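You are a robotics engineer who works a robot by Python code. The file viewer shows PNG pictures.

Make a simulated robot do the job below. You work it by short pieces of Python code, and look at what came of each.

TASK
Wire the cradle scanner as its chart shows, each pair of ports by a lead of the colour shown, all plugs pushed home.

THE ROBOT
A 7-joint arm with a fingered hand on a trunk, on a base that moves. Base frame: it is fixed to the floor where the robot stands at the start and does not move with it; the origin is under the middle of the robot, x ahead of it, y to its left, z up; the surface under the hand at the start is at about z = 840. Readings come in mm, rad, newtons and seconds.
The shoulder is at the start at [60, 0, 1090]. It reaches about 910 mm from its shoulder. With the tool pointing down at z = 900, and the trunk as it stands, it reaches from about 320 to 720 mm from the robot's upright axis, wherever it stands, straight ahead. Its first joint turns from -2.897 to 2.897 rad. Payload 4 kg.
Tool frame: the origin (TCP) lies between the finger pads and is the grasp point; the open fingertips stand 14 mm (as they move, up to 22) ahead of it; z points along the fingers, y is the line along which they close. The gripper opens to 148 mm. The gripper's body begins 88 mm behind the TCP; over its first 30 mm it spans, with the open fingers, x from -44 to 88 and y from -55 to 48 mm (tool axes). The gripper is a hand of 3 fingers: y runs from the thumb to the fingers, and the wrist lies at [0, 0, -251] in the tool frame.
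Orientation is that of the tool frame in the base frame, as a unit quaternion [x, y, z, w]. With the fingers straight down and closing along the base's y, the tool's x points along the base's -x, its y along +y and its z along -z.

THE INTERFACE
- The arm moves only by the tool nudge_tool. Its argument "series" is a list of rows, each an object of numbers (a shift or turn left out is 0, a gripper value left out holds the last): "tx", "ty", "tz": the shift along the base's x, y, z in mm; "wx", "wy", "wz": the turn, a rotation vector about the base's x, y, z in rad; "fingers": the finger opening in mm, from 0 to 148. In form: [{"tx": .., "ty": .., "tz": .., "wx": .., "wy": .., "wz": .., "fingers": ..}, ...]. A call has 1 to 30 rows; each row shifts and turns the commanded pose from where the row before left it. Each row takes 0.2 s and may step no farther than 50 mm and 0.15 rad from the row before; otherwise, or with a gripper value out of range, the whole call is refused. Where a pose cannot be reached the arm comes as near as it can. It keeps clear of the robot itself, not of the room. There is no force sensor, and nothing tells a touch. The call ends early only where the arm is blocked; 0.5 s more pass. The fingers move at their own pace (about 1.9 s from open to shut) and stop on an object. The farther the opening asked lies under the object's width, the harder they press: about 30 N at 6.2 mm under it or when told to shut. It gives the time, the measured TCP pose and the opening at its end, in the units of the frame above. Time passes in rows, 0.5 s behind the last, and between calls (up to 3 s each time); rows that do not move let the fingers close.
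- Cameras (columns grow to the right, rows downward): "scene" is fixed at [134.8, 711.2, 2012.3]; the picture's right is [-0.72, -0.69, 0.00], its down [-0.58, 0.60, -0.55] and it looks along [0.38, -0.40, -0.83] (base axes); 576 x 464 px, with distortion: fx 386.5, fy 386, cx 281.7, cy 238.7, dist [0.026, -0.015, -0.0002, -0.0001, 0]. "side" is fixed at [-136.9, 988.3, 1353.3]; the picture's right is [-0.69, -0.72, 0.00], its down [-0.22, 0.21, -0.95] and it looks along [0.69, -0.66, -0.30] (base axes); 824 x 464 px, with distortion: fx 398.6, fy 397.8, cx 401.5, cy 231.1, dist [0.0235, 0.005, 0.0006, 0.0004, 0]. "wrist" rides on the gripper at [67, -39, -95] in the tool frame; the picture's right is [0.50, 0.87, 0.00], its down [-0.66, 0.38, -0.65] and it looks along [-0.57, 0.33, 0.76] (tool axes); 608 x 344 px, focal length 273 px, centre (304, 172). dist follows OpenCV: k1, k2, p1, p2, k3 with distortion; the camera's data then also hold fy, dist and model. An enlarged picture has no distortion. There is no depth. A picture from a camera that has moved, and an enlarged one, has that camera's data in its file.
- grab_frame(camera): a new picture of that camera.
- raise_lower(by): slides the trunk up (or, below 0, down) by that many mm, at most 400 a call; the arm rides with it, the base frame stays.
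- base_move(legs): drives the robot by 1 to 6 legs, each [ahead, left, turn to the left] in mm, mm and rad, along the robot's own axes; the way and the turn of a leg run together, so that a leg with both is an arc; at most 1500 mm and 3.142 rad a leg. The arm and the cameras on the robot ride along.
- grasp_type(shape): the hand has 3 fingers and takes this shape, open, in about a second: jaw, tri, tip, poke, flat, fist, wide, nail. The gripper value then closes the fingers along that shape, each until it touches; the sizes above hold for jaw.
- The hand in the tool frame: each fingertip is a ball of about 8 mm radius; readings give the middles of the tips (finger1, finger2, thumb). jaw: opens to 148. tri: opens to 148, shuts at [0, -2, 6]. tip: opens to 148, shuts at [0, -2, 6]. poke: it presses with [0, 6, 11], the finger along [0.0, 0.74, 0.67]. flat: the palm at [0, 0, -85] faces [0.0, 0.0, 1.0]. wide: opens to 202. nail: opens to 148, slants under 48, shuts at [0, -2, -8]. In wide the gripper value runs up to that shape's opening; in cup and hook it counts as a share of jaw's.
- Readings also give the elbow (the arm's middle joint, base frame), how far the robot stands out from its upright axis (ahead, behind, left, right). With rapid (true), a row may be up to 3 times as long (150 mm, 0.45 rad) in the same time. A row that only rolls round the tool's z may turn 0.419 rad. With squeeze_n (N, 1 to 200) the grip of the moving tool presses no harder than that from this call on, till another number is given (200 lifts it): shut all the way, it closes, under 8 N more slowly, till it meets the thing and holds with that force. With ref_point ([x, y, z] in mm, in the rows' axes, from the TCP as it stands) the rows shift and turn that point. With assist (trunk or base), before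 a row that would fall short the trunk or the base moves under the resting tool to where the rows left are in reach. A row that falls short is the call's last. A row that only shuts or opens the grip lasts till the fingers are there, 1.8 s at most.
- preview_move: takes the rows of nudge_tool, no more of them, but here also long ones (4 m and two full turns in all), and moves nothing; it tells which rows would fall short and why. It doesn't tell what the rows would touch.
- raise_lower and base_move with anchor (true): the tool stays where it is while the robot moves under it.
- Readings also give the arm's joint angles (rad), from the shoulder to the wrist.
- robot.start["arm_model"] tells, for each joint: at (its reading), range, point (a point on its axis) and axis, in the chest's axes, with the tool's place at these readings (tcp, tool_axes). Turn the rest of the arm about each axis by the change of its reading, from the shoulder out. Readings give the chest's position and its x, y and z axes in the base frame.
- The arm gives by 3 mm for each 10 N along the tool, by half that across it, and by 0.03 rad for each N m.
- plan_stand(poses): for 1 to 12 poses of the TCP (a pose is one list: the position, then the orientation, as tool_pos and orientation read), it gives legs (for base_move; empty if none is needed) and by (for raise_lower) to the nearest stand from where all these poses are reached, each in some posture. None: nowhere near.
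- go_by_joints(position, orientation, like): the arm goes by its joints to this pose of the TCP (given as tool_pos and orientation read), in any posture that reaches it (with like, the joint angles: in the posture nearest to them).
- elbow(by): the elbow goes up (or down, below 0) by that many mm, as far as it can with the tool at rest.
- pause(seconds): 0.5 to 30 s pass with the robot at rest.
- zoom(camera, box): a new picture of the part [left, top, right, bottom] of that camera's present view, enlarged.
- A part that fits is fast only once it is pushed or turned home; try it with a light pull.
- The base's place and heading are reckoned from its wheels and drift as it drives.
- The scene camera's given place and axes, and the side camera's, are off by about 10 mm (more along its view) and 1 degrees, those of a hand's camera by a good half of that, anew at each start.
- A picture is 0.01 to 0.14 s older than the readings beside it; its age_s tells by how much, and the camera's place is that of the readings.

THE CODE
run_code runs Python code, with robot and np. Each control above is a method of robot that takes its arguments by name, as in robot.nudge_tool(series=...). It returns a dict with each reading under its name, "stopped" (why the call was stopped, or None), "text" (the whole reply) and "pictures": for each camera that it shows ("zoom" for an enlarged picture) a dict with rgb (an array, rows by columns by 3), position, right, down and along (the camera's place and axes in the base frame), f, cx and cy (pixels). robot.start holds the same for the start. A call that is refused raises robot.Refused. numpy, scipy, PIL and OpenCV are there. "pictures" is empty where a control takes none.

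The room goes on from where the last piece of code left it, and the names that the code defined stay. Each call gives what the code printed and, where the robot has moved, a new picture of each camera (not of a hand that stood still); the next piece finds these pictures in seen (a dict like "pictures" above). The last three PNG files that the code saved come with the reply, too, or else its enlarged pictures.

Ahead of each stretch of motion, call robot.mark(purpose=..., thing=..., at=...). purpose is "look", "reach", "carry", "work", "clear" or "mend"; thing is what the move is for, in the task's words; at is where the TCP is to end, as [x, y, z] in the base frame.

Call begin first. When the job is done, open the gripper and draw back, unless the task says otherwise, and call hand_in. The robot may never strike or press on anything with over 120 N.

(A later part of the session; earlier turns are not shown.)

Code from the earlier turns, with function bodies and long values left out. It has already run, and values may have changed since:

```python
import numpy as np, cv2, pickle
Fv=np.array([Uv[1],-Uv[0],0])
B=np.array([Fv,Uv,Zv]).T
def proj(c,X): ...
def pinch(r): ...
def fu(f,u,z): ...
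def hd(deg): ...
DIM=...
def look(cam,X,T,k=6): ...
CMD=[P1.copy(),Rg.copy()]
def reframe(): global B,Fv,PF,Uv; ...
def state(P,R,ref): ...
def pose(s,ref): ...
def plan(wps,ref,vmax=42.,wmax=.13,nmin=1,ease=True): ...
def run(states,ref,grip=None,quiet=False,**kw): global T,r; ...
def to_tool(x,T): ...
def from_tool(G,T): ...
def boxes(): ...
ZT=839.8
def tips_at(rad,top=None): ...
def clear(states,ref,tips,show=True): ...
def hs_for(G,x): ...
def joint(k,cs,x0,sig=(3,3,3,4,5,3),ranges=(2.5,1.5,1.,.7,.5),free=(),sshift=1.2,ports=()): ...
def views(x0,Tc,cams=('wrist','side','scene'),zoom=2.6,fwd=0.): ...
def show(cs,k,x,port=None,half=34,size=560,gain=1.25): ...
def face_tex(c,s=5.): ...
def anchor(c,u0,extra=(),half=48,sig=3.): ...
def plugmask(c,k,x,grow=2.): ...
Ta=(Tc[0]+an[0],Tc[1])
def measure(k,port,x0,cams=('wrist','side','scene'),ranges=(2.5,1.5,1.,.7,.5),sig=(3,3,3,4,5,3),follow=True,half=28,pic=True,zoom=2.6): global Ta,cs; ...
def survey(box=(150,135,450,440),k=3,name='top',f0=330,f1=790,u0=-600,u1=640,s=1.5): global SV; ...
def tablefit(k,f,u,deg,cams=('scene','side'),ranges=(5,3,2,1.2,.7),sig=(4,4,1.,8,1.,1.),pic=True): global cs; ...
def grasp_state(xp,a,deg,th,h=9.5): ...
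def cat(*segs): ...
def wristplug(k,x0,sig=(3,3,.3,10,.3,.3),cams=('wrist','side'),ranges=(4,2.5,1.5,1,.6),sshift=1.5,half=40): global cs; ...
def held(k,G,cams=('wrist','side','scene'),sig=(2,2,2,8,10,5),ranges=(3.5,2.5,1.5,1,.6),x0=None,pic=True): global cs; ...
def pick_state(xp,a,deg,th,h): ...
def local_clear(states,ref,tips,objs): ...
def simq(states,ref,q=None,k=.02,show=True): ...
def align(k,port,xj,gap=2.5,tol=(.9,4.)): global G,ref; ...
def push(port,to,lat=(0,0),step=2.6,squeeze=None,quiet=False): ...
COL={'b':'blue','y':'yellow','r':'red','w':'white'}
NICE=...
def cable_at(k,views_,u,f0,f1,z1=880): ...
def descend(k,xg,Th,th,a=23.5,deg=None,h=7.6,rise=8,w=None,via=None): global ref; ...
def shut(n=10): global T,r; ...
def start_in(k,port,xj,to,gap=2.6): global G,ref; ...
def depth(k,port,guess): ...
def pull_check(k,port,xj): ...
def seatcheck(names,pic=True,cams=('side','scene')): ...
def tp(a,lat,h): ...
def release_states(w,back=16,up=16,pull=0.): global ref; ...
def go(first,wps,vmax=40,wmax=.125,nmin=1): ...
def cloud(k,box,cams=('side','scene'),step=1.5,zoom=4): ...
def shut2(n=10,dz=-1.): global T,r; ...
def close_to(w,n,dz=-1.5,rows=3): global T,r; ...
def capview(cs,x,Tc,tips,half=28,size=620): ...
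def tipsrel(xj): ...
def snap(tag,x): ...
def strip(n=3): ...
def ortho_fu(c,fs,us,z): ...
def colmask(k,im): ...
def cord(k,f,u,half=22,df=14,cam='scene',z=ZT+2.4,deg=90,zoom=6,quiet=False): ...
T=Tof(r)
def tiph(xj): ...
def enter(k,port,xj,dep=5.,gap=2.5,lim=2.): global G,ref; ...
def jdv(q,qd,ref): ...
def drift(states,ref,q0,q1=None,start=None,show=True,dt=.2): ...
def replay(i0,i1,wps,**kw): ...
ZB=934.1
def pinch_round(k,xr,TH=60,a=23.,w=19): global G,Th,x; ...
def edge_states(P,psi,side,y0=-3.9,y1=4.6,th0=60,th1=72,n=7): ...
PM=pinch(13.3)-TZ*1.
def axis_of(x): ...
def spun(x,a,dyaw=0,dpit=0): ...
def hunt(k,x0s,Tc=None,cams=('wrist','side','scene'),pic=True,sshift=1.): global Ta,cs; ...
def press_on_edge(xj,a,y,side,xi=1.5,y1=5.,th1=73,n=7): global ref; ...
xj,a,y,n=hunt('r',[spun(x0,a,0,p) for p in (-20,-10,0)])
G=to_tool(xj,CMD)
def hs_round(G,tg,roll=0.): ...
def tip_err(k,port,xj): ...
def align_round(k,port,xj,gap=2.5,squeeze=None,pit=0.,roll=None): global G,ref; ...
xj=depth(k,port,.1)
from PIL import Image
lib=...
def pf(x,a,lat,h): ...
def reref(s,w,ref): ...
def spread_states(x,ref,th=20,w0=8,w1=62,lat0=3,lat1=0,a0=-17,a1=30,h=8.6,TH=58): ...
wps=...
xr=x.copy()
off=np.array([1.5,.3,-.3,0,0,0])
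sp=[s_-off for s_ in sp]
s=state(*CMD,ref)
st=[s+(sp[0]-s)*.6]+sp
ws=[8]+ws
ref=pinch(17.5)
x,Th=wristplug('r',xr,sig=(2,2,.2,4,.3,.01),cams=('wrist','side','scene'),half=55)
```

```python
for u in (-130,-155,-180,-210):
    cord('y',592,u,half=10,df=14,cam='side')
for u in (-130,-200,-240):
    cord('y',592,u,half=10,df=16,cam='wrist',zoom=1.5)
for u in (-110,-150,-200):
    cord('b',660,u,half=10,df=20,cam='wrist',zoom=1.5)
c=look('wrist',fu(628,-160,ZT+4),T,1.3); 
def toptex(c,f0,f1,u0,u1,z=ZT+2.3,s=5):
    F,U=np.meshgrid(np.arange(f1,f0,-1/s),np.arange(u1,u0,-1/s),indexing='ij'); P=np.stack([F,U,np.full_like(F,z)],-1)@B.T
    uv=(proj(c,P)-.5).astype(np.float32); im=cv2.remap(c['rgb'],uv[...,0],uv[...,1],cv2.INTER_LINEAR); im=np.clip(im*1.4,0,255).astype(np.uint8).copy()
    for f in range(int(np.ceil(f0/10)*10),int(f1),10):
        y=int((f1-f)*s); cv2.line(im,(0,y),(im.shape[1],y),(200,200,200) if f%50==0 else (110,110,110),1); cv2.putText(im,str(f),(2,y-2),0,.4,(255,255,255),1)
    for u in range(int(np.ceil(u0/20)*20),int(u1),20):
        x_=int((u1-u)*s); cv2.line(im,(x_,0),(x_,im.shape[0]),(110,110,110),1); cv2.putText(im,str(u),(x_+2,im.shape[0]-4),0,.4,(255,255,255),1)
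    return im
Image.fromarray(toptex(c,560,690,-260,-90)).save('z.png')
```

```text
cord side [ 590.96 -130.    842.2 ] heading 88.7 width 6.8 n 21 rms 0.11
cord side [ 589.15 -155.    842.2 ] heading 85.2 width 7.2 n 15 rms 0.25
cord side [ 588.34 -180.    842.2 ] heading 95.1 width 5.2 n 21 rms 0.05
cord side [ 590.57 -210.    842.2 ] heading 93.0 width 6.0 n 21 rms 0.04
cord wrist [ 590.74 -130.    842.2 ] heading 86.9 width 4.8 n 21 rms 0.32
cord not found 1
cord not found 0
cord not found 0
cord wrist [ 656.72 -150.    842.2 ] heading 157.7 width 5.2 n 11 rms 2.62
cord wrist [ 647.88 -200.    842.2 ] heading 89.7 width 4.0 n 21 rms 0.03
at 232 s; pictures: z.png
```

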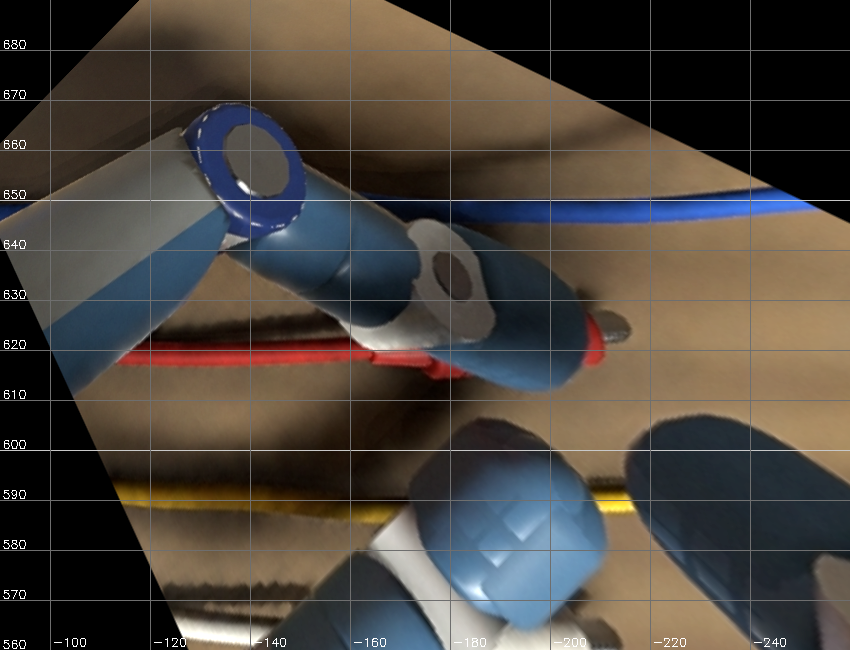

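```python
lib='''
def press_on_edge(xj,a,y,side,df=.1,dz=-.5,y1=5.,th1=73,n=7):
    global ref
    ref=PM; s=state(*CMD,ref); P=xj[:3]-a*axis_of(xj); psi=xj[3]
    lf=B.T@hd(psi+90); up_=np.array([0,0,1.]); nh=lambda ro:up_*np.cos(np.radians(ro))-lf*np.sin(np.radians(ro))
    off=s[:3]-(P-y*nh(s[5]))
    Pt=np.array([741.1+9.05*abs(np.sin(np.radians(psi)))+df,P[1],ZB+5.8+dz]); st=[]
    st.append(np.r_[Pt+[0,0,max((P[2]-Pt[2])*.3,0)]-y*nh(s[5])+off,s[3:]])
    for t in np.linspace(0,1,n)[1:]:
        yy=y+(y1-y)*t; ro=s[5]+(-side*30-s[5])*t
        st.append(np.r_[Pt-yy*nh(ro)+off,s[3],s[4]+(th1-s[4])*t,ro])
    return st,Pt
def edge_path(P,h0,th0,side,u,head,th=68,via=None,vmax=48,wmax=.14):
    end=np.r_[749.2,u,ZB+5.8+5.5,head,th,-side*14]
    t1=.12; a_=np.r_[P[:2]+(end[:2]-P[:2])*t1,P[2]+32,h0+(head-h0)*.15,th0+(th-th0)*.35,0]
    d=end[:2]-P[:2]; b_=np.r_[end[:2]-d/d[0]*30,end[2]+4,head+(h0-head)*.12,th,-side*10]
    return plan([a_]+(via or [])+[b_,end],ref,vmax=vmax,wmax=wmax)
def to_edge(k,x,side,u,head,a0,via=None,sq=4.5,sq2=1.1,go_=True,**kw):
    """carry the pinched plug to the box's edge and press it up between the tips"""
    global ref,xj,a,y
    ref=G[0]-a0*G[1][:,0]; s=state(*CMD,ref)
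    st=edge_path(s[:3],s[3],s[4],side,u,head,via=via,**kw)
    if not go_: return st
    robot.mark(purpose='carry',thing='%s plug to the edge of the box, to seat it between three fingertips'%COL[k],at=list(pose(st[-1],ref)[0]))
    run(st,ref,squeeze_n=sq)
    x0=from_tool(G,CMD); x0[5]=0; P=x0[:3]-a0*axis_of(x0); x0[4]=0; x0[:3]=P+a0*axis_of(x0)
    xj,a,y,n=hunt(k,[spun(x0,a0,0,p) for p in (-4,5,14,23)])
    ok=n>55 and 15<a<29 and -7<y<6 and abs(xj[3]-head)<22
    if not ok: print('NOT OK',n,a,y); return False
    st,Pt=press_on_edge(xj,a,y,side); print('Pt',Pt)
    robot.mark(purpose='work',thing='%s plug, pressed on the edge up between the fingertips'%COL[k],at=list(pose(st[-1],ref)[0]))
    run(st,ref,squeeze_n=sq2)
    x0=np.r_[Pt,xj[3],0,0]; x0[:3]+=a*axis_of(x0)
    xj,a,y,n=hunt(k,[spun(x0,a,0,p) for p in (-3,4,11)])
    return True
'''
open('lib25.py','w').write(lib); exec(lib,globals())
k='r'; xg=x.copy(); xg[4:]=0; xg[0]+=1.6
x,Th=descend(k,xg,Th,54,a=23,rise=5,h=7.4,w=19)
# dry run of the carry
keep=ref; ref=PM; s=state(*CMD,ref); st=edge_path(s[:3],s[3],s[4],-1,-125,-59); print(len(st)); simq(st,ref,k=0); clear(st[1:],ref,tips_at(15.7,12.7)); ref=keep
```

```text
clearance {'table': (-0.6, 'tip1', 3)}
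t 233.4 cmd [ 626.59 -177.35  847.18  -85.02   54.      0.  ] meas-cmd [ 1.5  -0.43  1.81  0.22  0.    0.1 ] w 18.7 tips [[15.3, 8.1, 6.1], [-15.1, 8.9, 6.2], [-0.1, -15.5, 6.2]] q [ 0.    0.93  0.16  1.68  1.68 -1.03  0.39] trunk 65.0
fit [ 628.53 -200.41  845.53  -84.89   -0.01   -0.  ] sd [0.9  0.9  0.2  0.4  0.45 0.01] handshift [0.63 0.41 0.01] {} [110] rms 0.21 ports []
hand-cmd [1.36 0.19 0.92] tips in plug frame [[-7.8, 2.1, 23.6], [-22.9, -13.7, 2.5], [-22.5, 14.9, 3.2]]
7
[[-83.84  55.87  -0.02   0.92   0.15   1.69   1.65  -1.05   0.4    0.  ]
 [-80.12  59.7   -0.06   0.88   0.13   1.71   1.6   -1.07   0.4    0.  ]
 [-73.7   63.7   -0.09   0.83   0.11   1.75   1.48  -1.06   0.46   0.  ]
 [-67.2   66.71  -0.11   0.8    0.1    1.79   1.34  -1.02   0.55   0.  ]
 [-61.97  68.    -0.12   0.79   0.09   1.78   1.23  -0.98   0.63   0.  ]
 [-59.57  68.    -0.12   0.81   0.1    1.74   1.18  -0.95   0.67   0.  ]
 [-59.    68.    -0.12   0.83   0.11   1.72   1.16  -0.94   0.69   0.  ]]
clearance {'box1': (4.7, 'tip1', 5)}
at 233 s; pictures: scene, wrist, side, o.png
```

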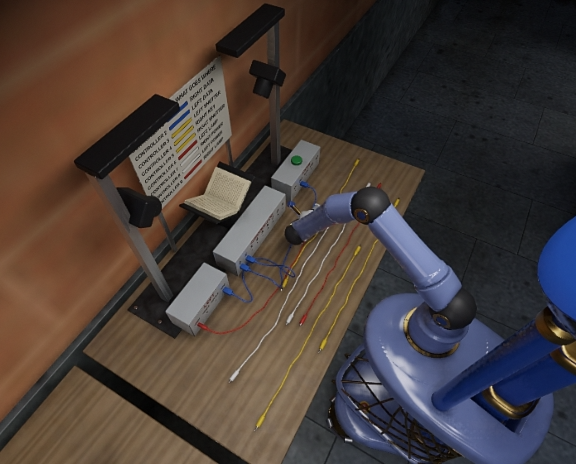

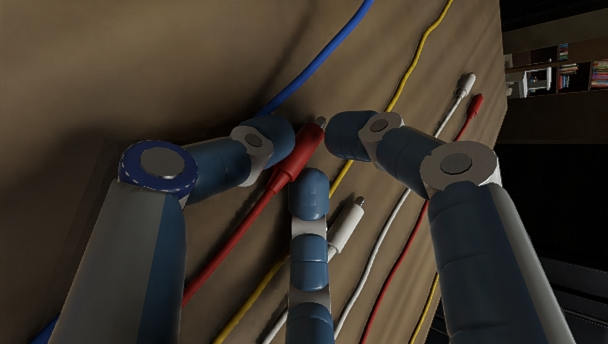

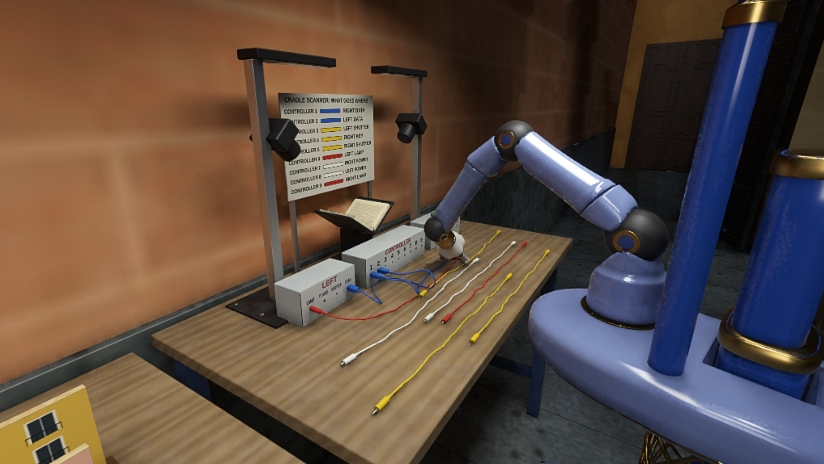

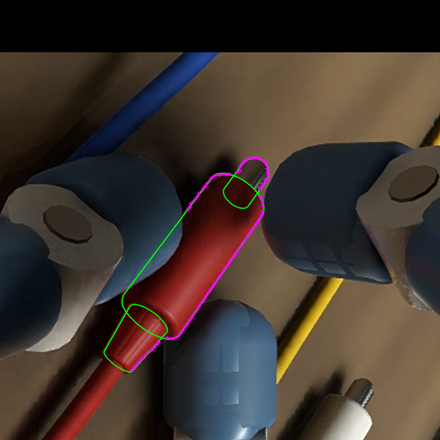

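```python
close_to(9.5,3,-1.8,rows=2)
x,G=held(k,None,x0=x,sig=(2,2,2,8,10,.01))
```

```text
close: w 14.3 [[8.7, 5.0, 3.9], [-11.2, 8.6, 5.3], [-0.3, -12.6, 4.5]] radii [10.  14.1 12.6] t 234.3
fit [ 628.16 -200.61  844.88  -84.23   -0.18    0.  ] sd [0.7  0.95 0.7  0.65 0.86 0.01] handshift [ 0.32  0.31 -0.2 ] {} [76, 7, 0] rms 0.25 ports []
change [-0.37 -0.2  -0.65  0.66 -0.17  0.  ] tips in plug frame [[-13.8, 0.6, 16.9], [-21.9, -12.3, 3.5], [-22.9, 11.5, 3.1]]
at 234 s; pictures: scene, wrist, side, o.png
```

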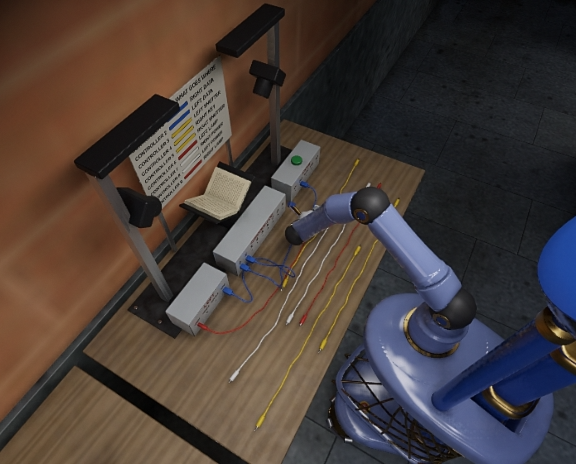

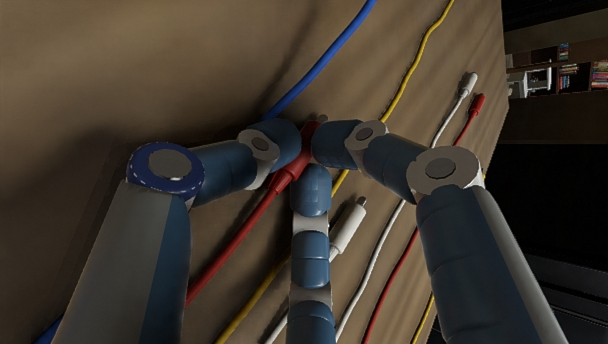

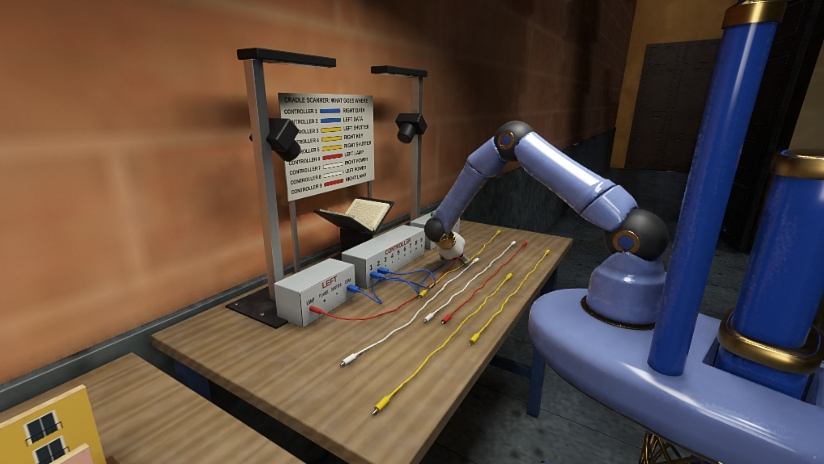

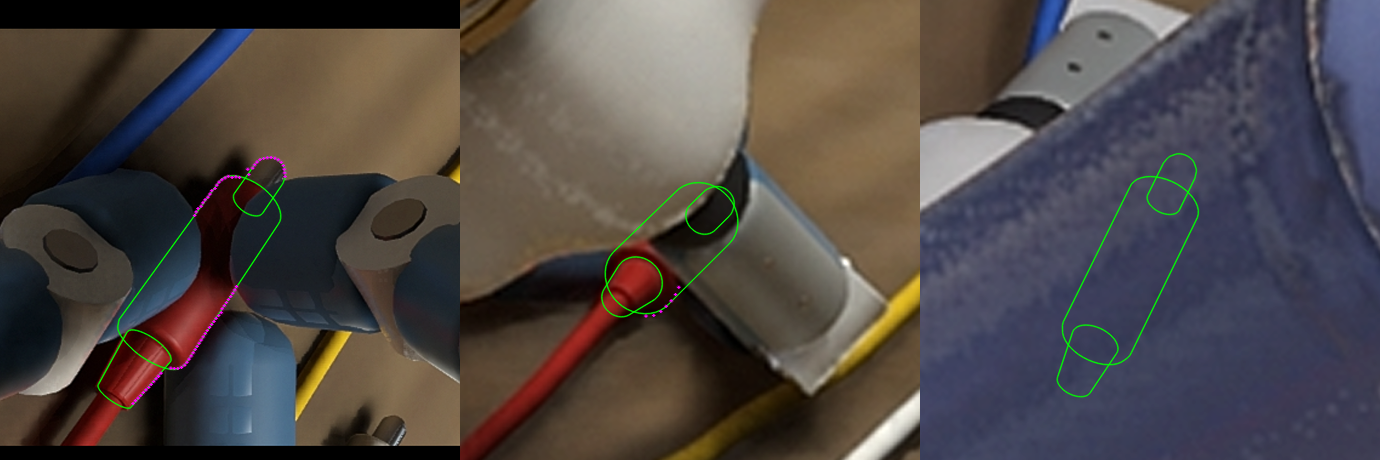

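```python
ok=to_edge('r',x,-1,-125,-59,22.4)
print(ok)
```

```text
t 236.2 cmd [ 749.2 -125.   945.4  -59.    68.    14. ] meas-cmd [ 0.24 -1.04  0.22  0.04 -0.1   0.06] w 11.7 tips [[6.7, 4.5, 3.2], [-11.0, 8.3, 5.2], [-0.3, -12.6, 4.5]] q [-0.12  0.82  0.11  1.72  1.17 -0.94  0.68] trunk 65.0
fit [ 760.56 -145.83  950.89  -60.38   16.1     0.  ] sd [0.94 0.86 1.07 1.24 2.91 0.01] handshift [-0.06 -0.11  0.1 ] {} [63, 0, 1] rms 0.19 ports []
tips in plug frame [[-16.2, -3.6, 16.3], [-23.5, -12.3, 2.0], [-23.7, 10.6, 7.1]] a 23.6 y -4.6 hand-cmd [ 0.06 -0.64  0.21]
Pt [ 749.07 -126.12  939.4 ]
t 238.0 cmd [ 751.69 -122.35  934.31  -59.     73.     30.  ] meas-cmd [-1.06 -0.17  2.61  0.05  0.08 -0.12] w 12.9 tips [[11.0, 6.5, 6.2], [-8.9, 9.3, 5.1], [-0.2, -12.5, 6.1]] q [-0.11  0.89  0.12  1.77  0.97 -1.08  1.12] trunk 65.0
fit [ 763.03 -146.27  941.07  -56.71    4.64    0.  ] sd [0.56 0.8  1.   0.56 1.44 0.01] handshift [-0.12 -0.07  0.02] {} [66, 0, 22] rms 0.23 ports []
tips in plug frame [[-19.1, -6.4, 11.9], [-26.4, -9.6, -6.6], [-24.9, 12.3, 1.8]] a 25.7 y 2.7 hand-cmd [-0.64 -0.15  1.32]
True
at 238 s; pictures: scene, wrist, side, o.png
```

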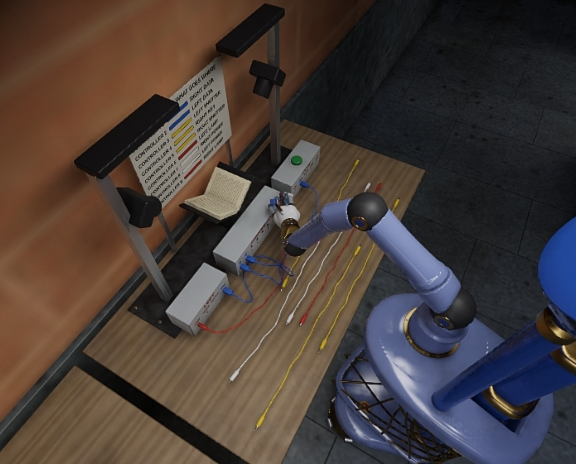

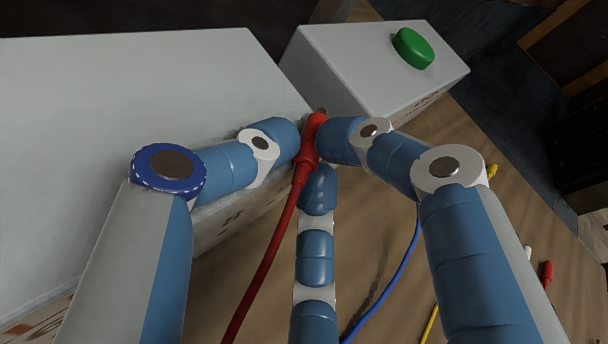

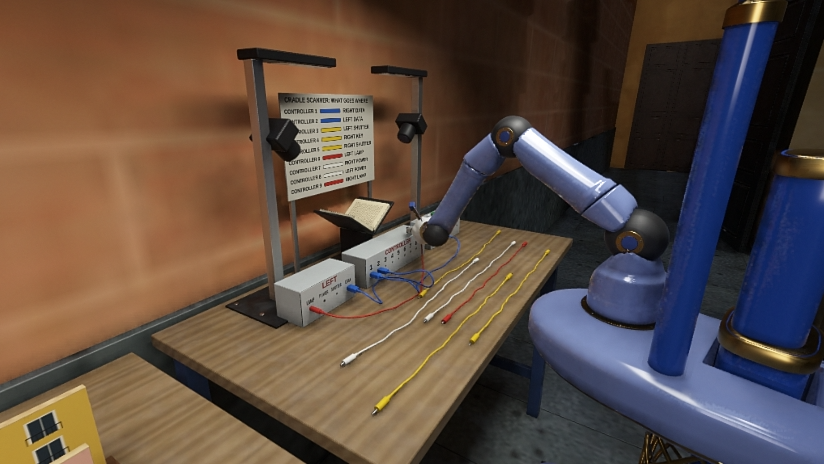

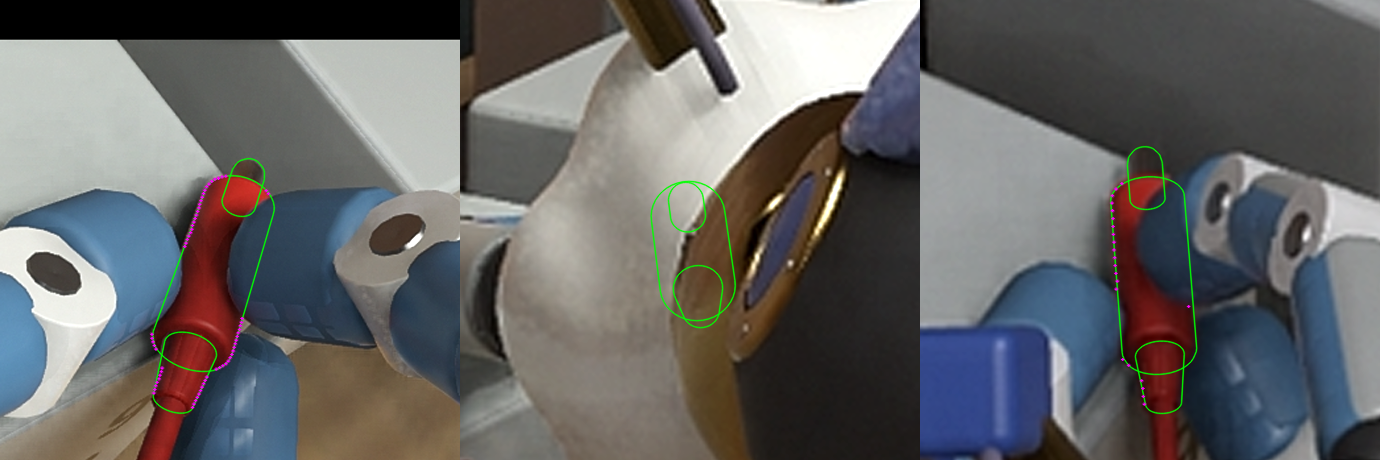

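```python
lib='''
TC=np.array([0,0,5.])
def edge_to_port(k,port,a,side,gap=11,via=None,sq=6,hdg=None,lean=77.7,roll=0.,du=0.,go_=True):
    """shut the three tips on the plug while it lifts off the edge; carry it to just before the port"""
    global ref,G,xj
    ref=TC; s=state(*CMD,ref); lag=max((T[0]-CMD[0])[2]-.3,0); Lp=DIM[k]['Lp']
    hdg=-side*2. if hdg is None else hdg
    end=np.r_[PF[port]-[Lp+gap+a,-du,0],hdg,lean,roll]
    first=[s+[0,0,lag*.4,0,0,0],s+[-.3,0,lag*.8,0,0,0],s+[-.8,0,lag+2,0,1,0]]
    w1=np.r_[s[:3]+[-7,side*-3,lag+10],s[3],77,s[5]*.6]
    w2=np.r_[end[0]-6,s[1]+(end[1]-s[1])*.3,ZB+14,s[3]*.65,77,s[5]*.15]
    w3=np.r_[end[0]-10,s[1]+(end[1]-s[1])*.9,end[2]+14,hdg+s[3]*.12,lean,roll]
    st=go(first,[w1]+([w2,w3] if via is None else via)+[end],vmax=36,wmax=.12)
    if not go_: return st
    robot.mark(purpose='carry',thing='%s plug to %s'%(COL[k],NICE[port]),at=list(pose(st[-1],ref)[0]))
    run(st,ref,grip=0,squeeze_n=sq)
    x0=np.r_[end[:3],0,0,0]; x0[:3]+=a*axis_of(x0)
    xj,a_,y,n=hunt(k,[spun(x0,a,dy,p) for dy,p in ((0,-7),(side*7,0),(0,0),(0,7))],pic=False)
    xj=measure(k,port,xj,sig=(3,3,3,8,8,.01),follow=True); tipsrel(xj)
    return xj
'''
open('lib26.py','w').write(lib); exec(lib,globals())
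port='C6'
st=edge_to_port('r',port,25,-1,go_=False); print(len(st)); print(np.round(st,1)); simq(st,ref,k=0,show=False); clear(st[4:],ref,tips_at(12.5))
```

```text
18
[[ 750.  -125.7  940.7  -59.    73.    30. ]
 [ 749.7 -125.7  941.7  -59.    73.    30. ]
 [ 749.2 -125.7  944.1  -59.    74.    30. ]
 [ 749.  -125.6  945.6  -59.    74.5   28.3]
 [ 747.6 -124.9  949.1  -59.    75.8   24.2]
 [ 743.  -122.7  952.1  -59.    77.    18. ]
 [ 730.4 -117.5  951.7  -55.7   77.    12.8]
 [ 716.4 -111.1  950.8  -50.5   77.     9.3]
 [ 704.7 -104.2  949.7  -44.8   77.     6.6]
 [ 697.8  -96.2  948.2  -38.8   77.     4.6]
 [ 696.3  -86.1  943.5  -32.6   77.1    3.2]
 [ 695.3  -74.7  934.5  -26.4   77.2    2.1]
 [ 694.5  -62.7  923.1  -20.1   77.4    1.2]
 [ 694.   -50.7  910.6  -13.8   77.6    0.5]
 [ 693.7  -39.4  897.7   -7.5   77.7    0. ]
 [ 695.7  -31.2  887.6   -2.2   77.7    0. ]
 [ 701.5  -26.8  881.3    0.9   77.7    0. ]
 [ 703.6  -25.5  879.1    2.    77.7    0. ]]
clearance {'box1': (1.5, 'tip1', 0), 'table': (14.3, 'fing2', 13)}
at 238 s; pictures: none, as the robot has not moved
```

```python
xj=edge_to_port('r',port,25,-1)
```

```text
t 241.9 cmd [703.63 -25.49 879.08   2.    77.7    0.  ] meas-cmd [-1.3  -1.03  1.05  0.14 -0.04 -0.12] w 11.5 tips [[10.5, 5.2, 4.9], [-9.6, 8.8, 6.0], [0.0, -11.8, 4.9]] q [ 0.    0.96 -0.11  2.13 -0.36 -1.34  1.15] trunk 65.0
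fit [726.89 -23.83 878.41   3.84   0.57   0.  ] sd [0.25 0.24 0.2  0.56 0.45 0.01] handshift [0.42 0.76 0.06] {} [63, 40, 46] rms 0.21 ports []
tips in plug frame [[-21.0, 0.9, 12.9], [-23.8, -12.3, -2.5], [-24.6, 10.4, -4.3]] a 24.2 y 3.5 hand-cmd [-0.23  0.24  0.59]
anchor [-0.51  0.54 -0.02] sd [0.2  0.1  0.05] corr 0.99 6764
fit [726.93 -23.88 878.35   4.01   0.66   0.  ] sd [0.25 0.21 0.19 0.47 0.4  0.01] handshift [ 0.22 -0.32  0.63] {} [64, 38, 46] rms 0.24 ports []
front-port [-22.21   1.61  -0.73] tip-port [-12.73   2.27  -0.62] hand-cmd [-0.29  0.22  0.61]
tips in plug frame [[-21.1, 1.0, 13.0], [-23.9, -12.2, -2.4], [-24.7, 10.5, -4.1]]
at 242 s; pictures: scene, wrist, side, o.png
```

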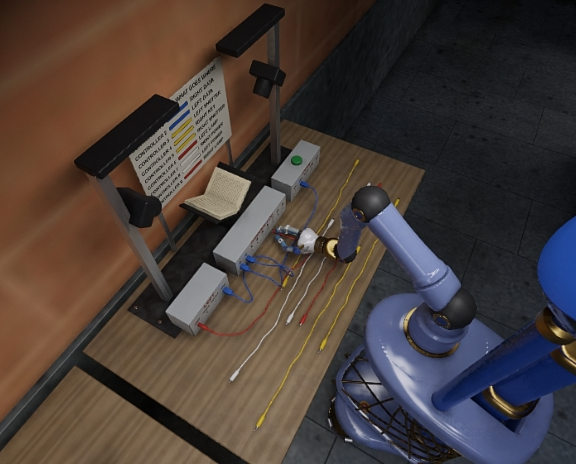

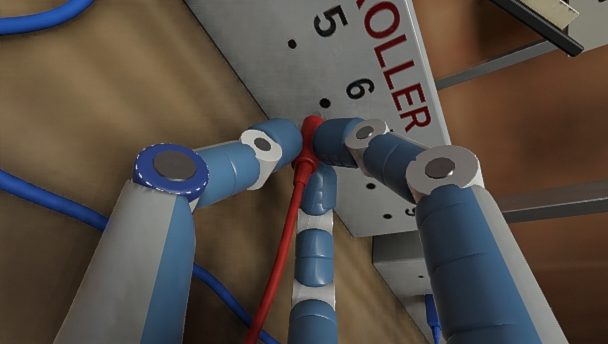

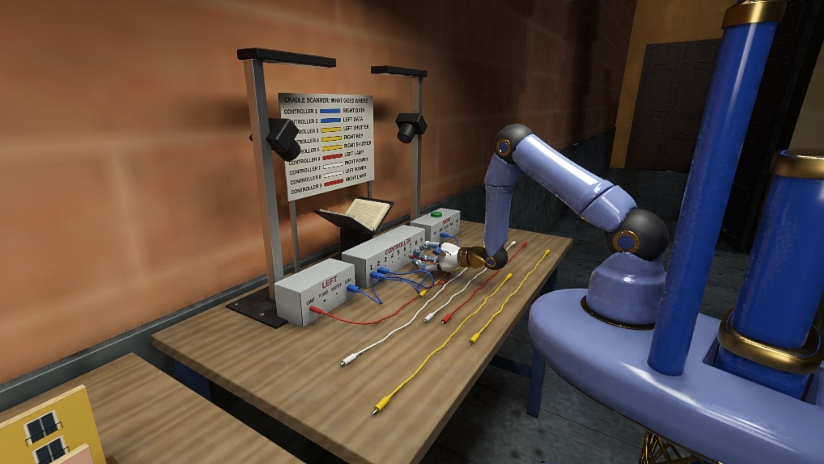

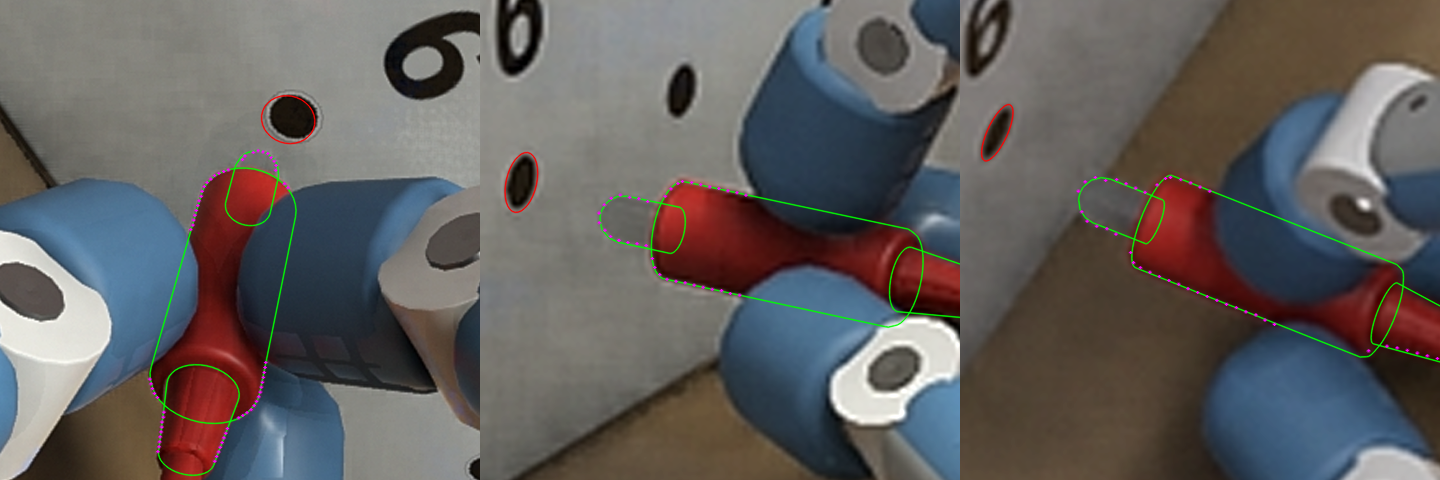

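```python
xj=align_round('r',port,xj,squeeze=16); FREE=(Ta[0]-CMD[0])@Fv; print(FREE)
```

```text
t 243.3 cmd [737.13 -25.49 879.08  -2.01  77.04   0.  ] meas-cmd [-1.08  0.42  0.73  0.27  0.06  0.25] w 10.7 tips [[9.1, 5.2, 4.8], [-7.1, 9.5, 4.2], [0.0, -11.8, 4.9]] q [-0.02  0.95 -0.08  2.12 -0.25 -1.29  1.14] trunk 65.0
anchor [-0.25  0.9   0.02] sd [0.19 0.11 0.05] corr 0.99 6196
fit [737.36 -24.74 877.75   1.83  -1.5   -0.  ] sd [0.23 0.22 0.2  0.47 0.38 0.01] handshift [ 0.   -0.22  0.16] {} [66, 34, 45] rms 0.21 ports []
front-port [-11.78   0.75  -1.33] tip-port [-2.28  1.05 -1.58] hand-cmd [-0.25  0.68  0.18]
tips in plug frame [[-22.0, 0.6, 12.2], [-25.6, -10.9, 0.6], [-24.5, 11.1, -3.8]]
-0.2507872889943283
at 243 s; pictures: scene, wrist, side, o.png
```

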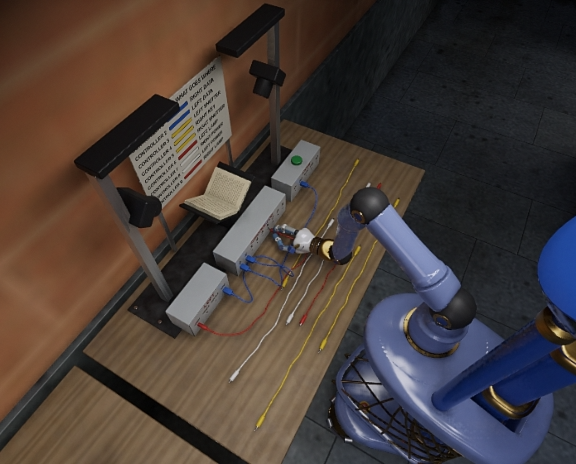

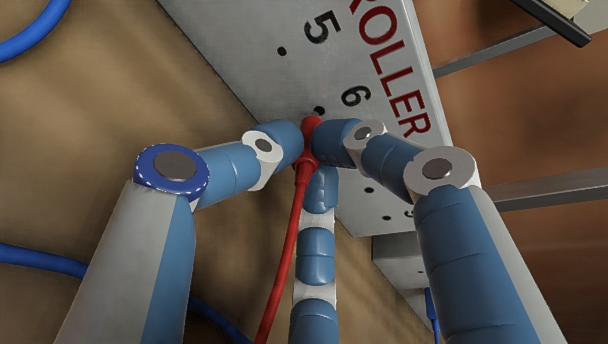

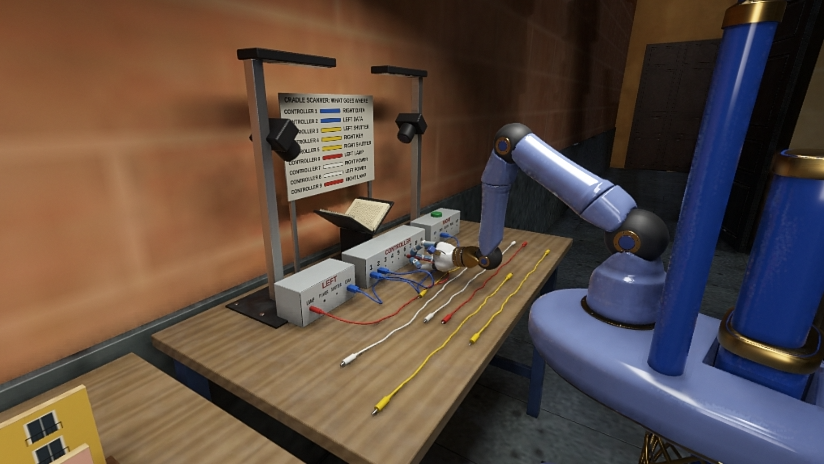

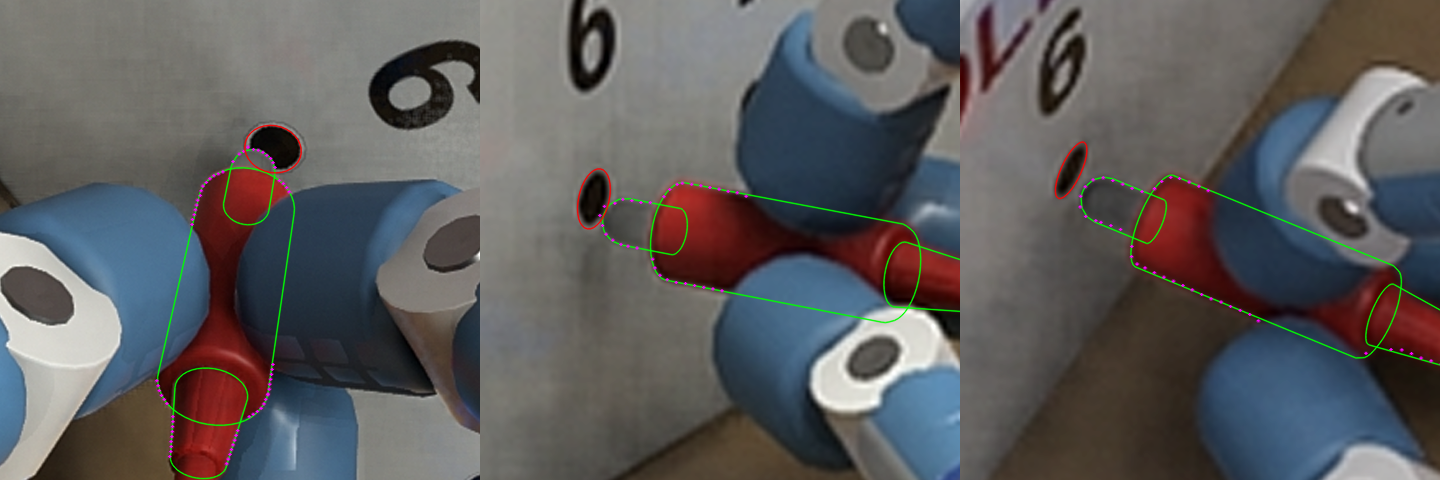

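```python
x2=measure(k,port,xj,sig=(2,2,2,5,5,.01),pic=False); e=tip_err(k,port,x2); tipsrel(x2)
if np.abs(x2[:3]-xj[:3]).max()<1.:
    G=to_tool(np.r_[x2[:5],0],CMD); ref=G[0]
    lat=-(e[1:]+(x2[:3]-PF[port])[1:])/2
    robot.mark(purpose='work',thing='red plug into CONTROLLER 6',at=list(CMD[0]+Fv*17))
    push(port,1.0,lat=lat)
    xj=depth(k,port,2.5); tipsrel(xj)
```

```text
anchor [-0.26  0.9   0.02] sd [0.19 0.11 0.05] corr 0.99 6195
fit [737.34 -24.72 877.75   1.79  -1.52  -0.  ] sd [0.23 0.22 0.2  0.47 0.38 0.01] handshift [-0.   -0.21  0.16] {} [66, 34, 47] rms 0.20 ports []
front-port [-11.79   0.76  -1.33] tip-port [-2.3   1.06 -1.58] hand-cmd [-0.26  0.69  0.18]
tips in plug frame [[-22.0, 0.6, 12.2], [-25.6, -11.0, 0.6], [-24.5, 11.0, -3.8]]
t 244.8 cmd [750.13 -25.64 879.21  -2.01  77.04   0.  ] meas-cmd [-3.39  0.01  0.83  0.26 -0.03  0.23] w 11.0 tips [[7.6, 4.6, 3.6], [-7.1, 9.1, 4.5], [0.7, -10.2, 4.4]] q [-0.02  0.95 -0.08  2.09 -0.25 -1.26  1.14] trunk 65.0
anchor [-0.8   1.05  0.14] sd [0.19 0.11 0.06] corr 0.99 5528
fit [744.59 -25.52 879.29   1.17   0.08   0.  ] sd [0.33 0.25 0.24 0.7  0.65 0.01] handshift [-0.17 -0.16 -0.19] {} [49, 18, 33] rms 0.23 ports []
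front-port [-4.54 -0.04  0.21] tip-port [4.95 0.16 0.22] hand-cmd [-4.36  0.88 -0.06]
tips in plug frame [[-21.7, 0.3, 11.2], [-23.8, -10.9, 0.7], [-23.5, 9.8, -2.0]]
at 245 s; pictures: scene, wrist, side, o.png
```

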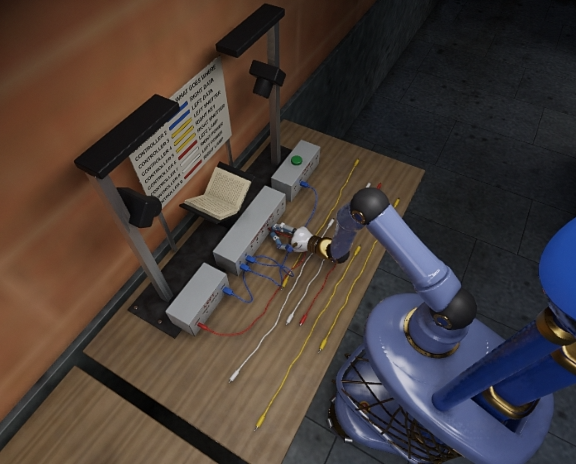

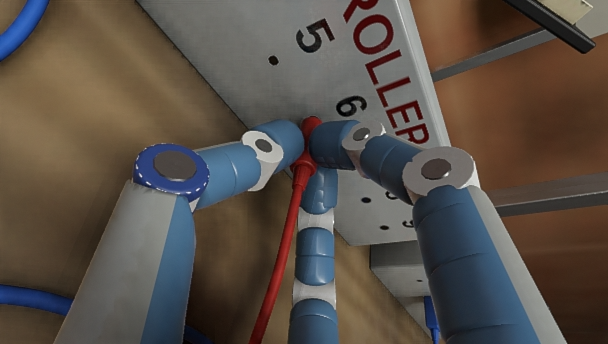

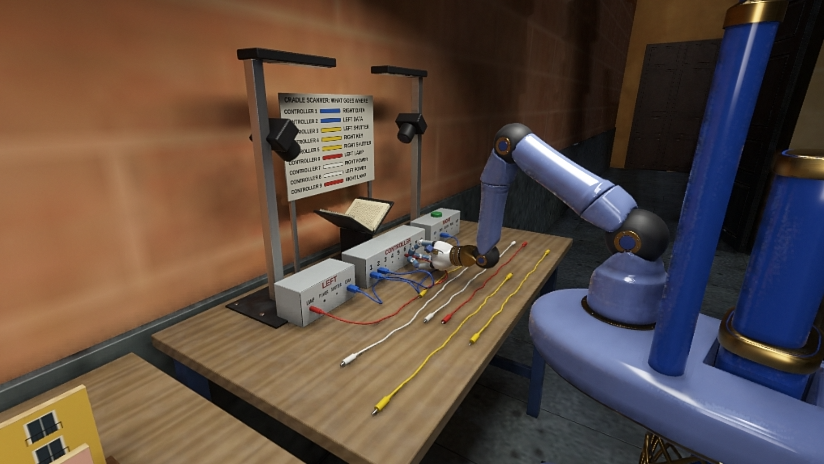

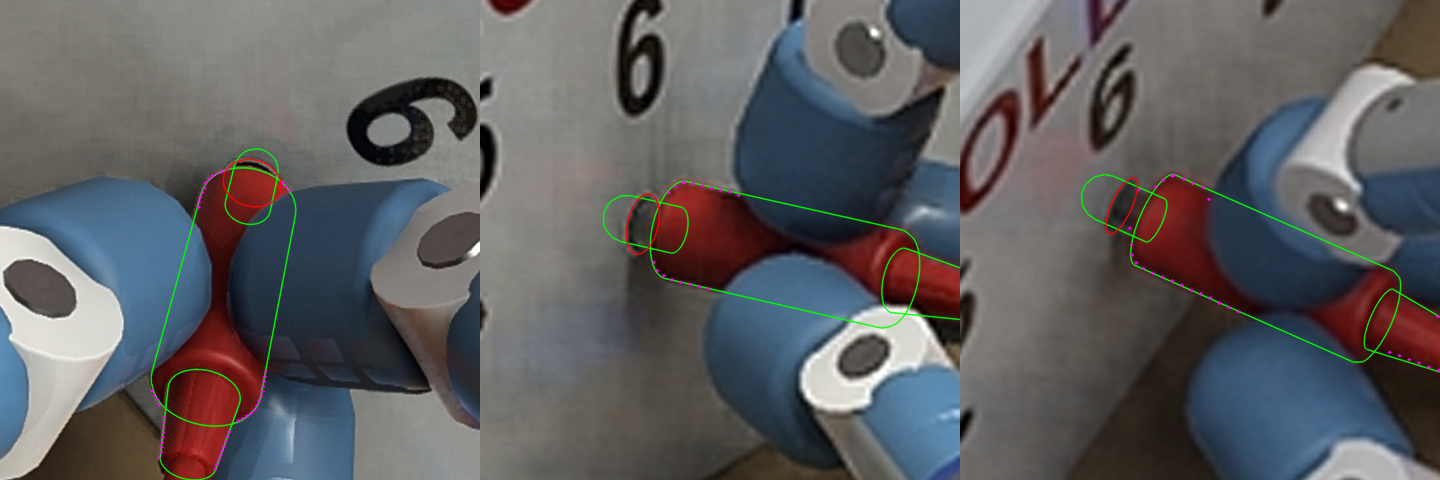

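```python
push(port,7.0,lat=(0,-.7),step=3)
xj=depth(k,port,.3); tipsrel(xj)
```

```text
t 245.5 cmd [756.13 -25.64 878.51  -2.01  77.04   0.  ] meas-cmd [-6.14 -0.95  0.72  0.34 -0.05  0.16] w 11.3 tips [[7.6, 4.6, 3.6], [-7.1, 9.1, 4.5], [-1.0, -12.0, 5.4]] q [-0.02  0.96 -0.08  2.07 -0.25 -1.24  1.14] trunk 65.0
anchor [0.18 0.71 0.36] sd [0.2  0.12 0.06] corr 0.99 5095
fit [749.11 -25.51 879.21   2.09   1.52   0.  ] sd [0.29 0.25 0.24 0.74 0.68 0.01] handshift [ 0.01 -0.08 -0.14] {} [54, 20, 34] rms 0.23 ports []
front-port [-0.02 -0.02  0.13] tip-port [9.47 0.33 0.38] hand-cmd [-5.94  0.63  0.22]
tips in plug frame [[-21.5, 0.4, 11.4], [-24.0, -10.7, 1.0], [-23.1, 10.6, -4.3]]
at 246 s; pictures: scene, wrist, side, o.png
```

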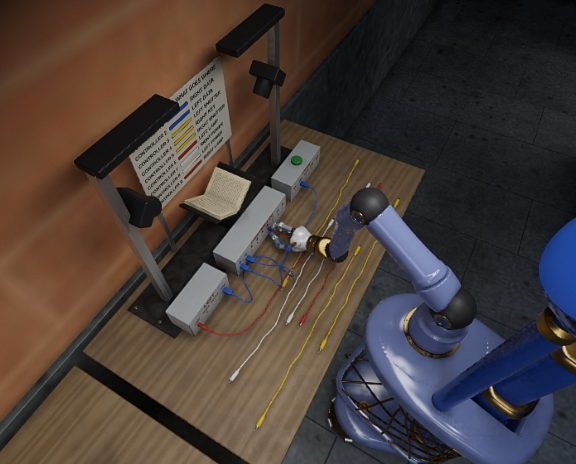

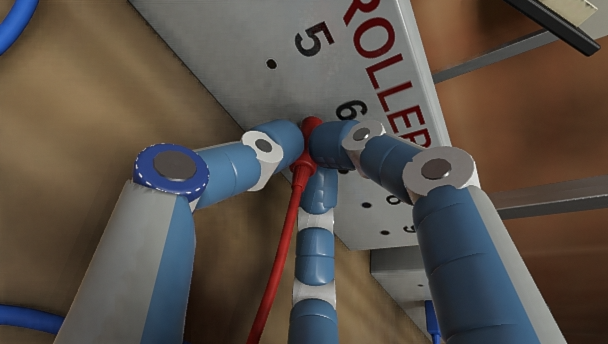

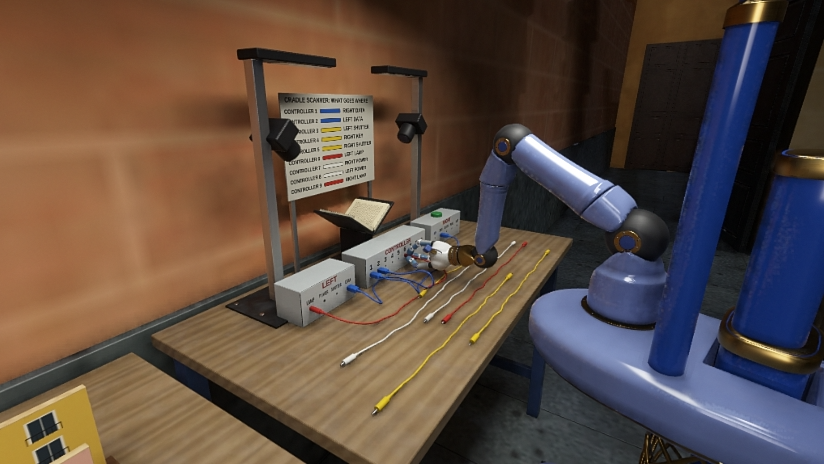

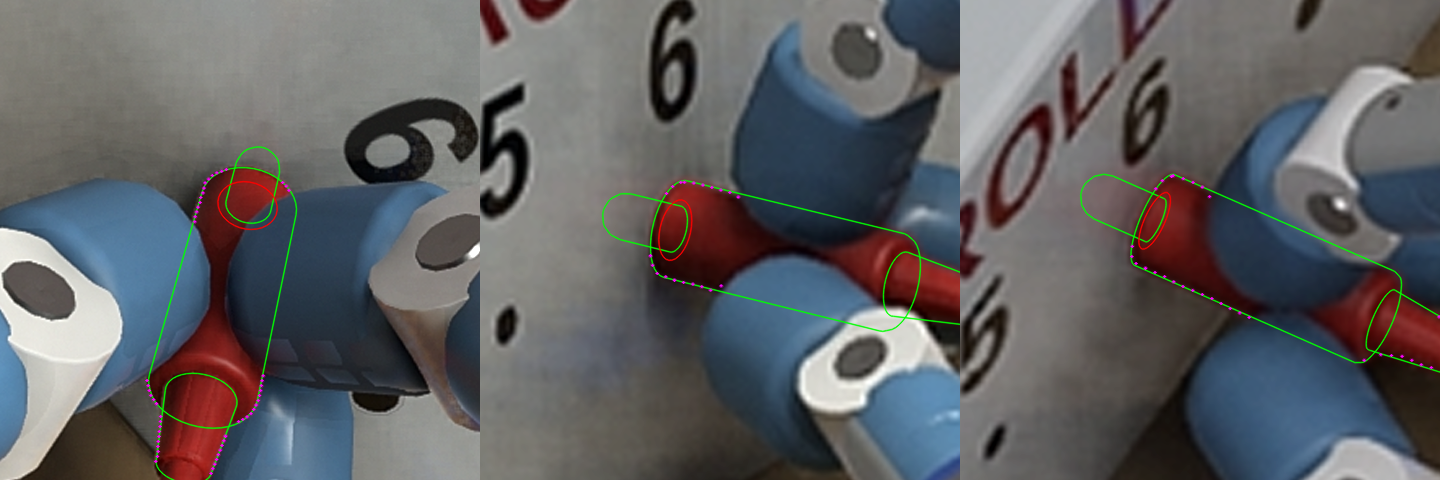

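```python
push(port,-0.7,step=3.9)
xj=depth(k,port,.1); tipsrel(xj)
survey(box=(150,135,450,440))
```

```text
t 246.4 cmd [748.43 -25.64 878.51  -2.01  77.04   0.  ] meas-cmd [ 1.09 -0.56  0.13  0.08  0.18  0.11] w 11.0 tips [[7.6, 4.6, 3.6], [-7.1, 9.1, 4.5], [-1.0, -12.0, 5.4]] q [-0.02  0.95 -0.08  2.08 -0.25 -1.25  1.14] trunk 65.0
anchor [-0.06  1.    0.2 ] sd [0.2  0.12 0.06] corr 0.99 5151
fit [749.1  -25.48 879.25   1.13   1.79   0.  ] sd [0.31 0.25 0.23 0.72 0.66 0.01] handshift [-0.09 -0.1  -0.12] {} [54, 22, 34] rms 0.22 ports []
front-port [-0.04  0.01  0.17] tip-port [9.46 0.2  0.47] hand-cmd [0.93 0.89 0.08]
tips in plug frame [[-22.3, 0.2, 11.4], [-24.7, -10.9, 1.0], [-24.0, 10.4, -4.3]]
at 246 s; pictures: scene, wrist, side, o.png, top.png
```

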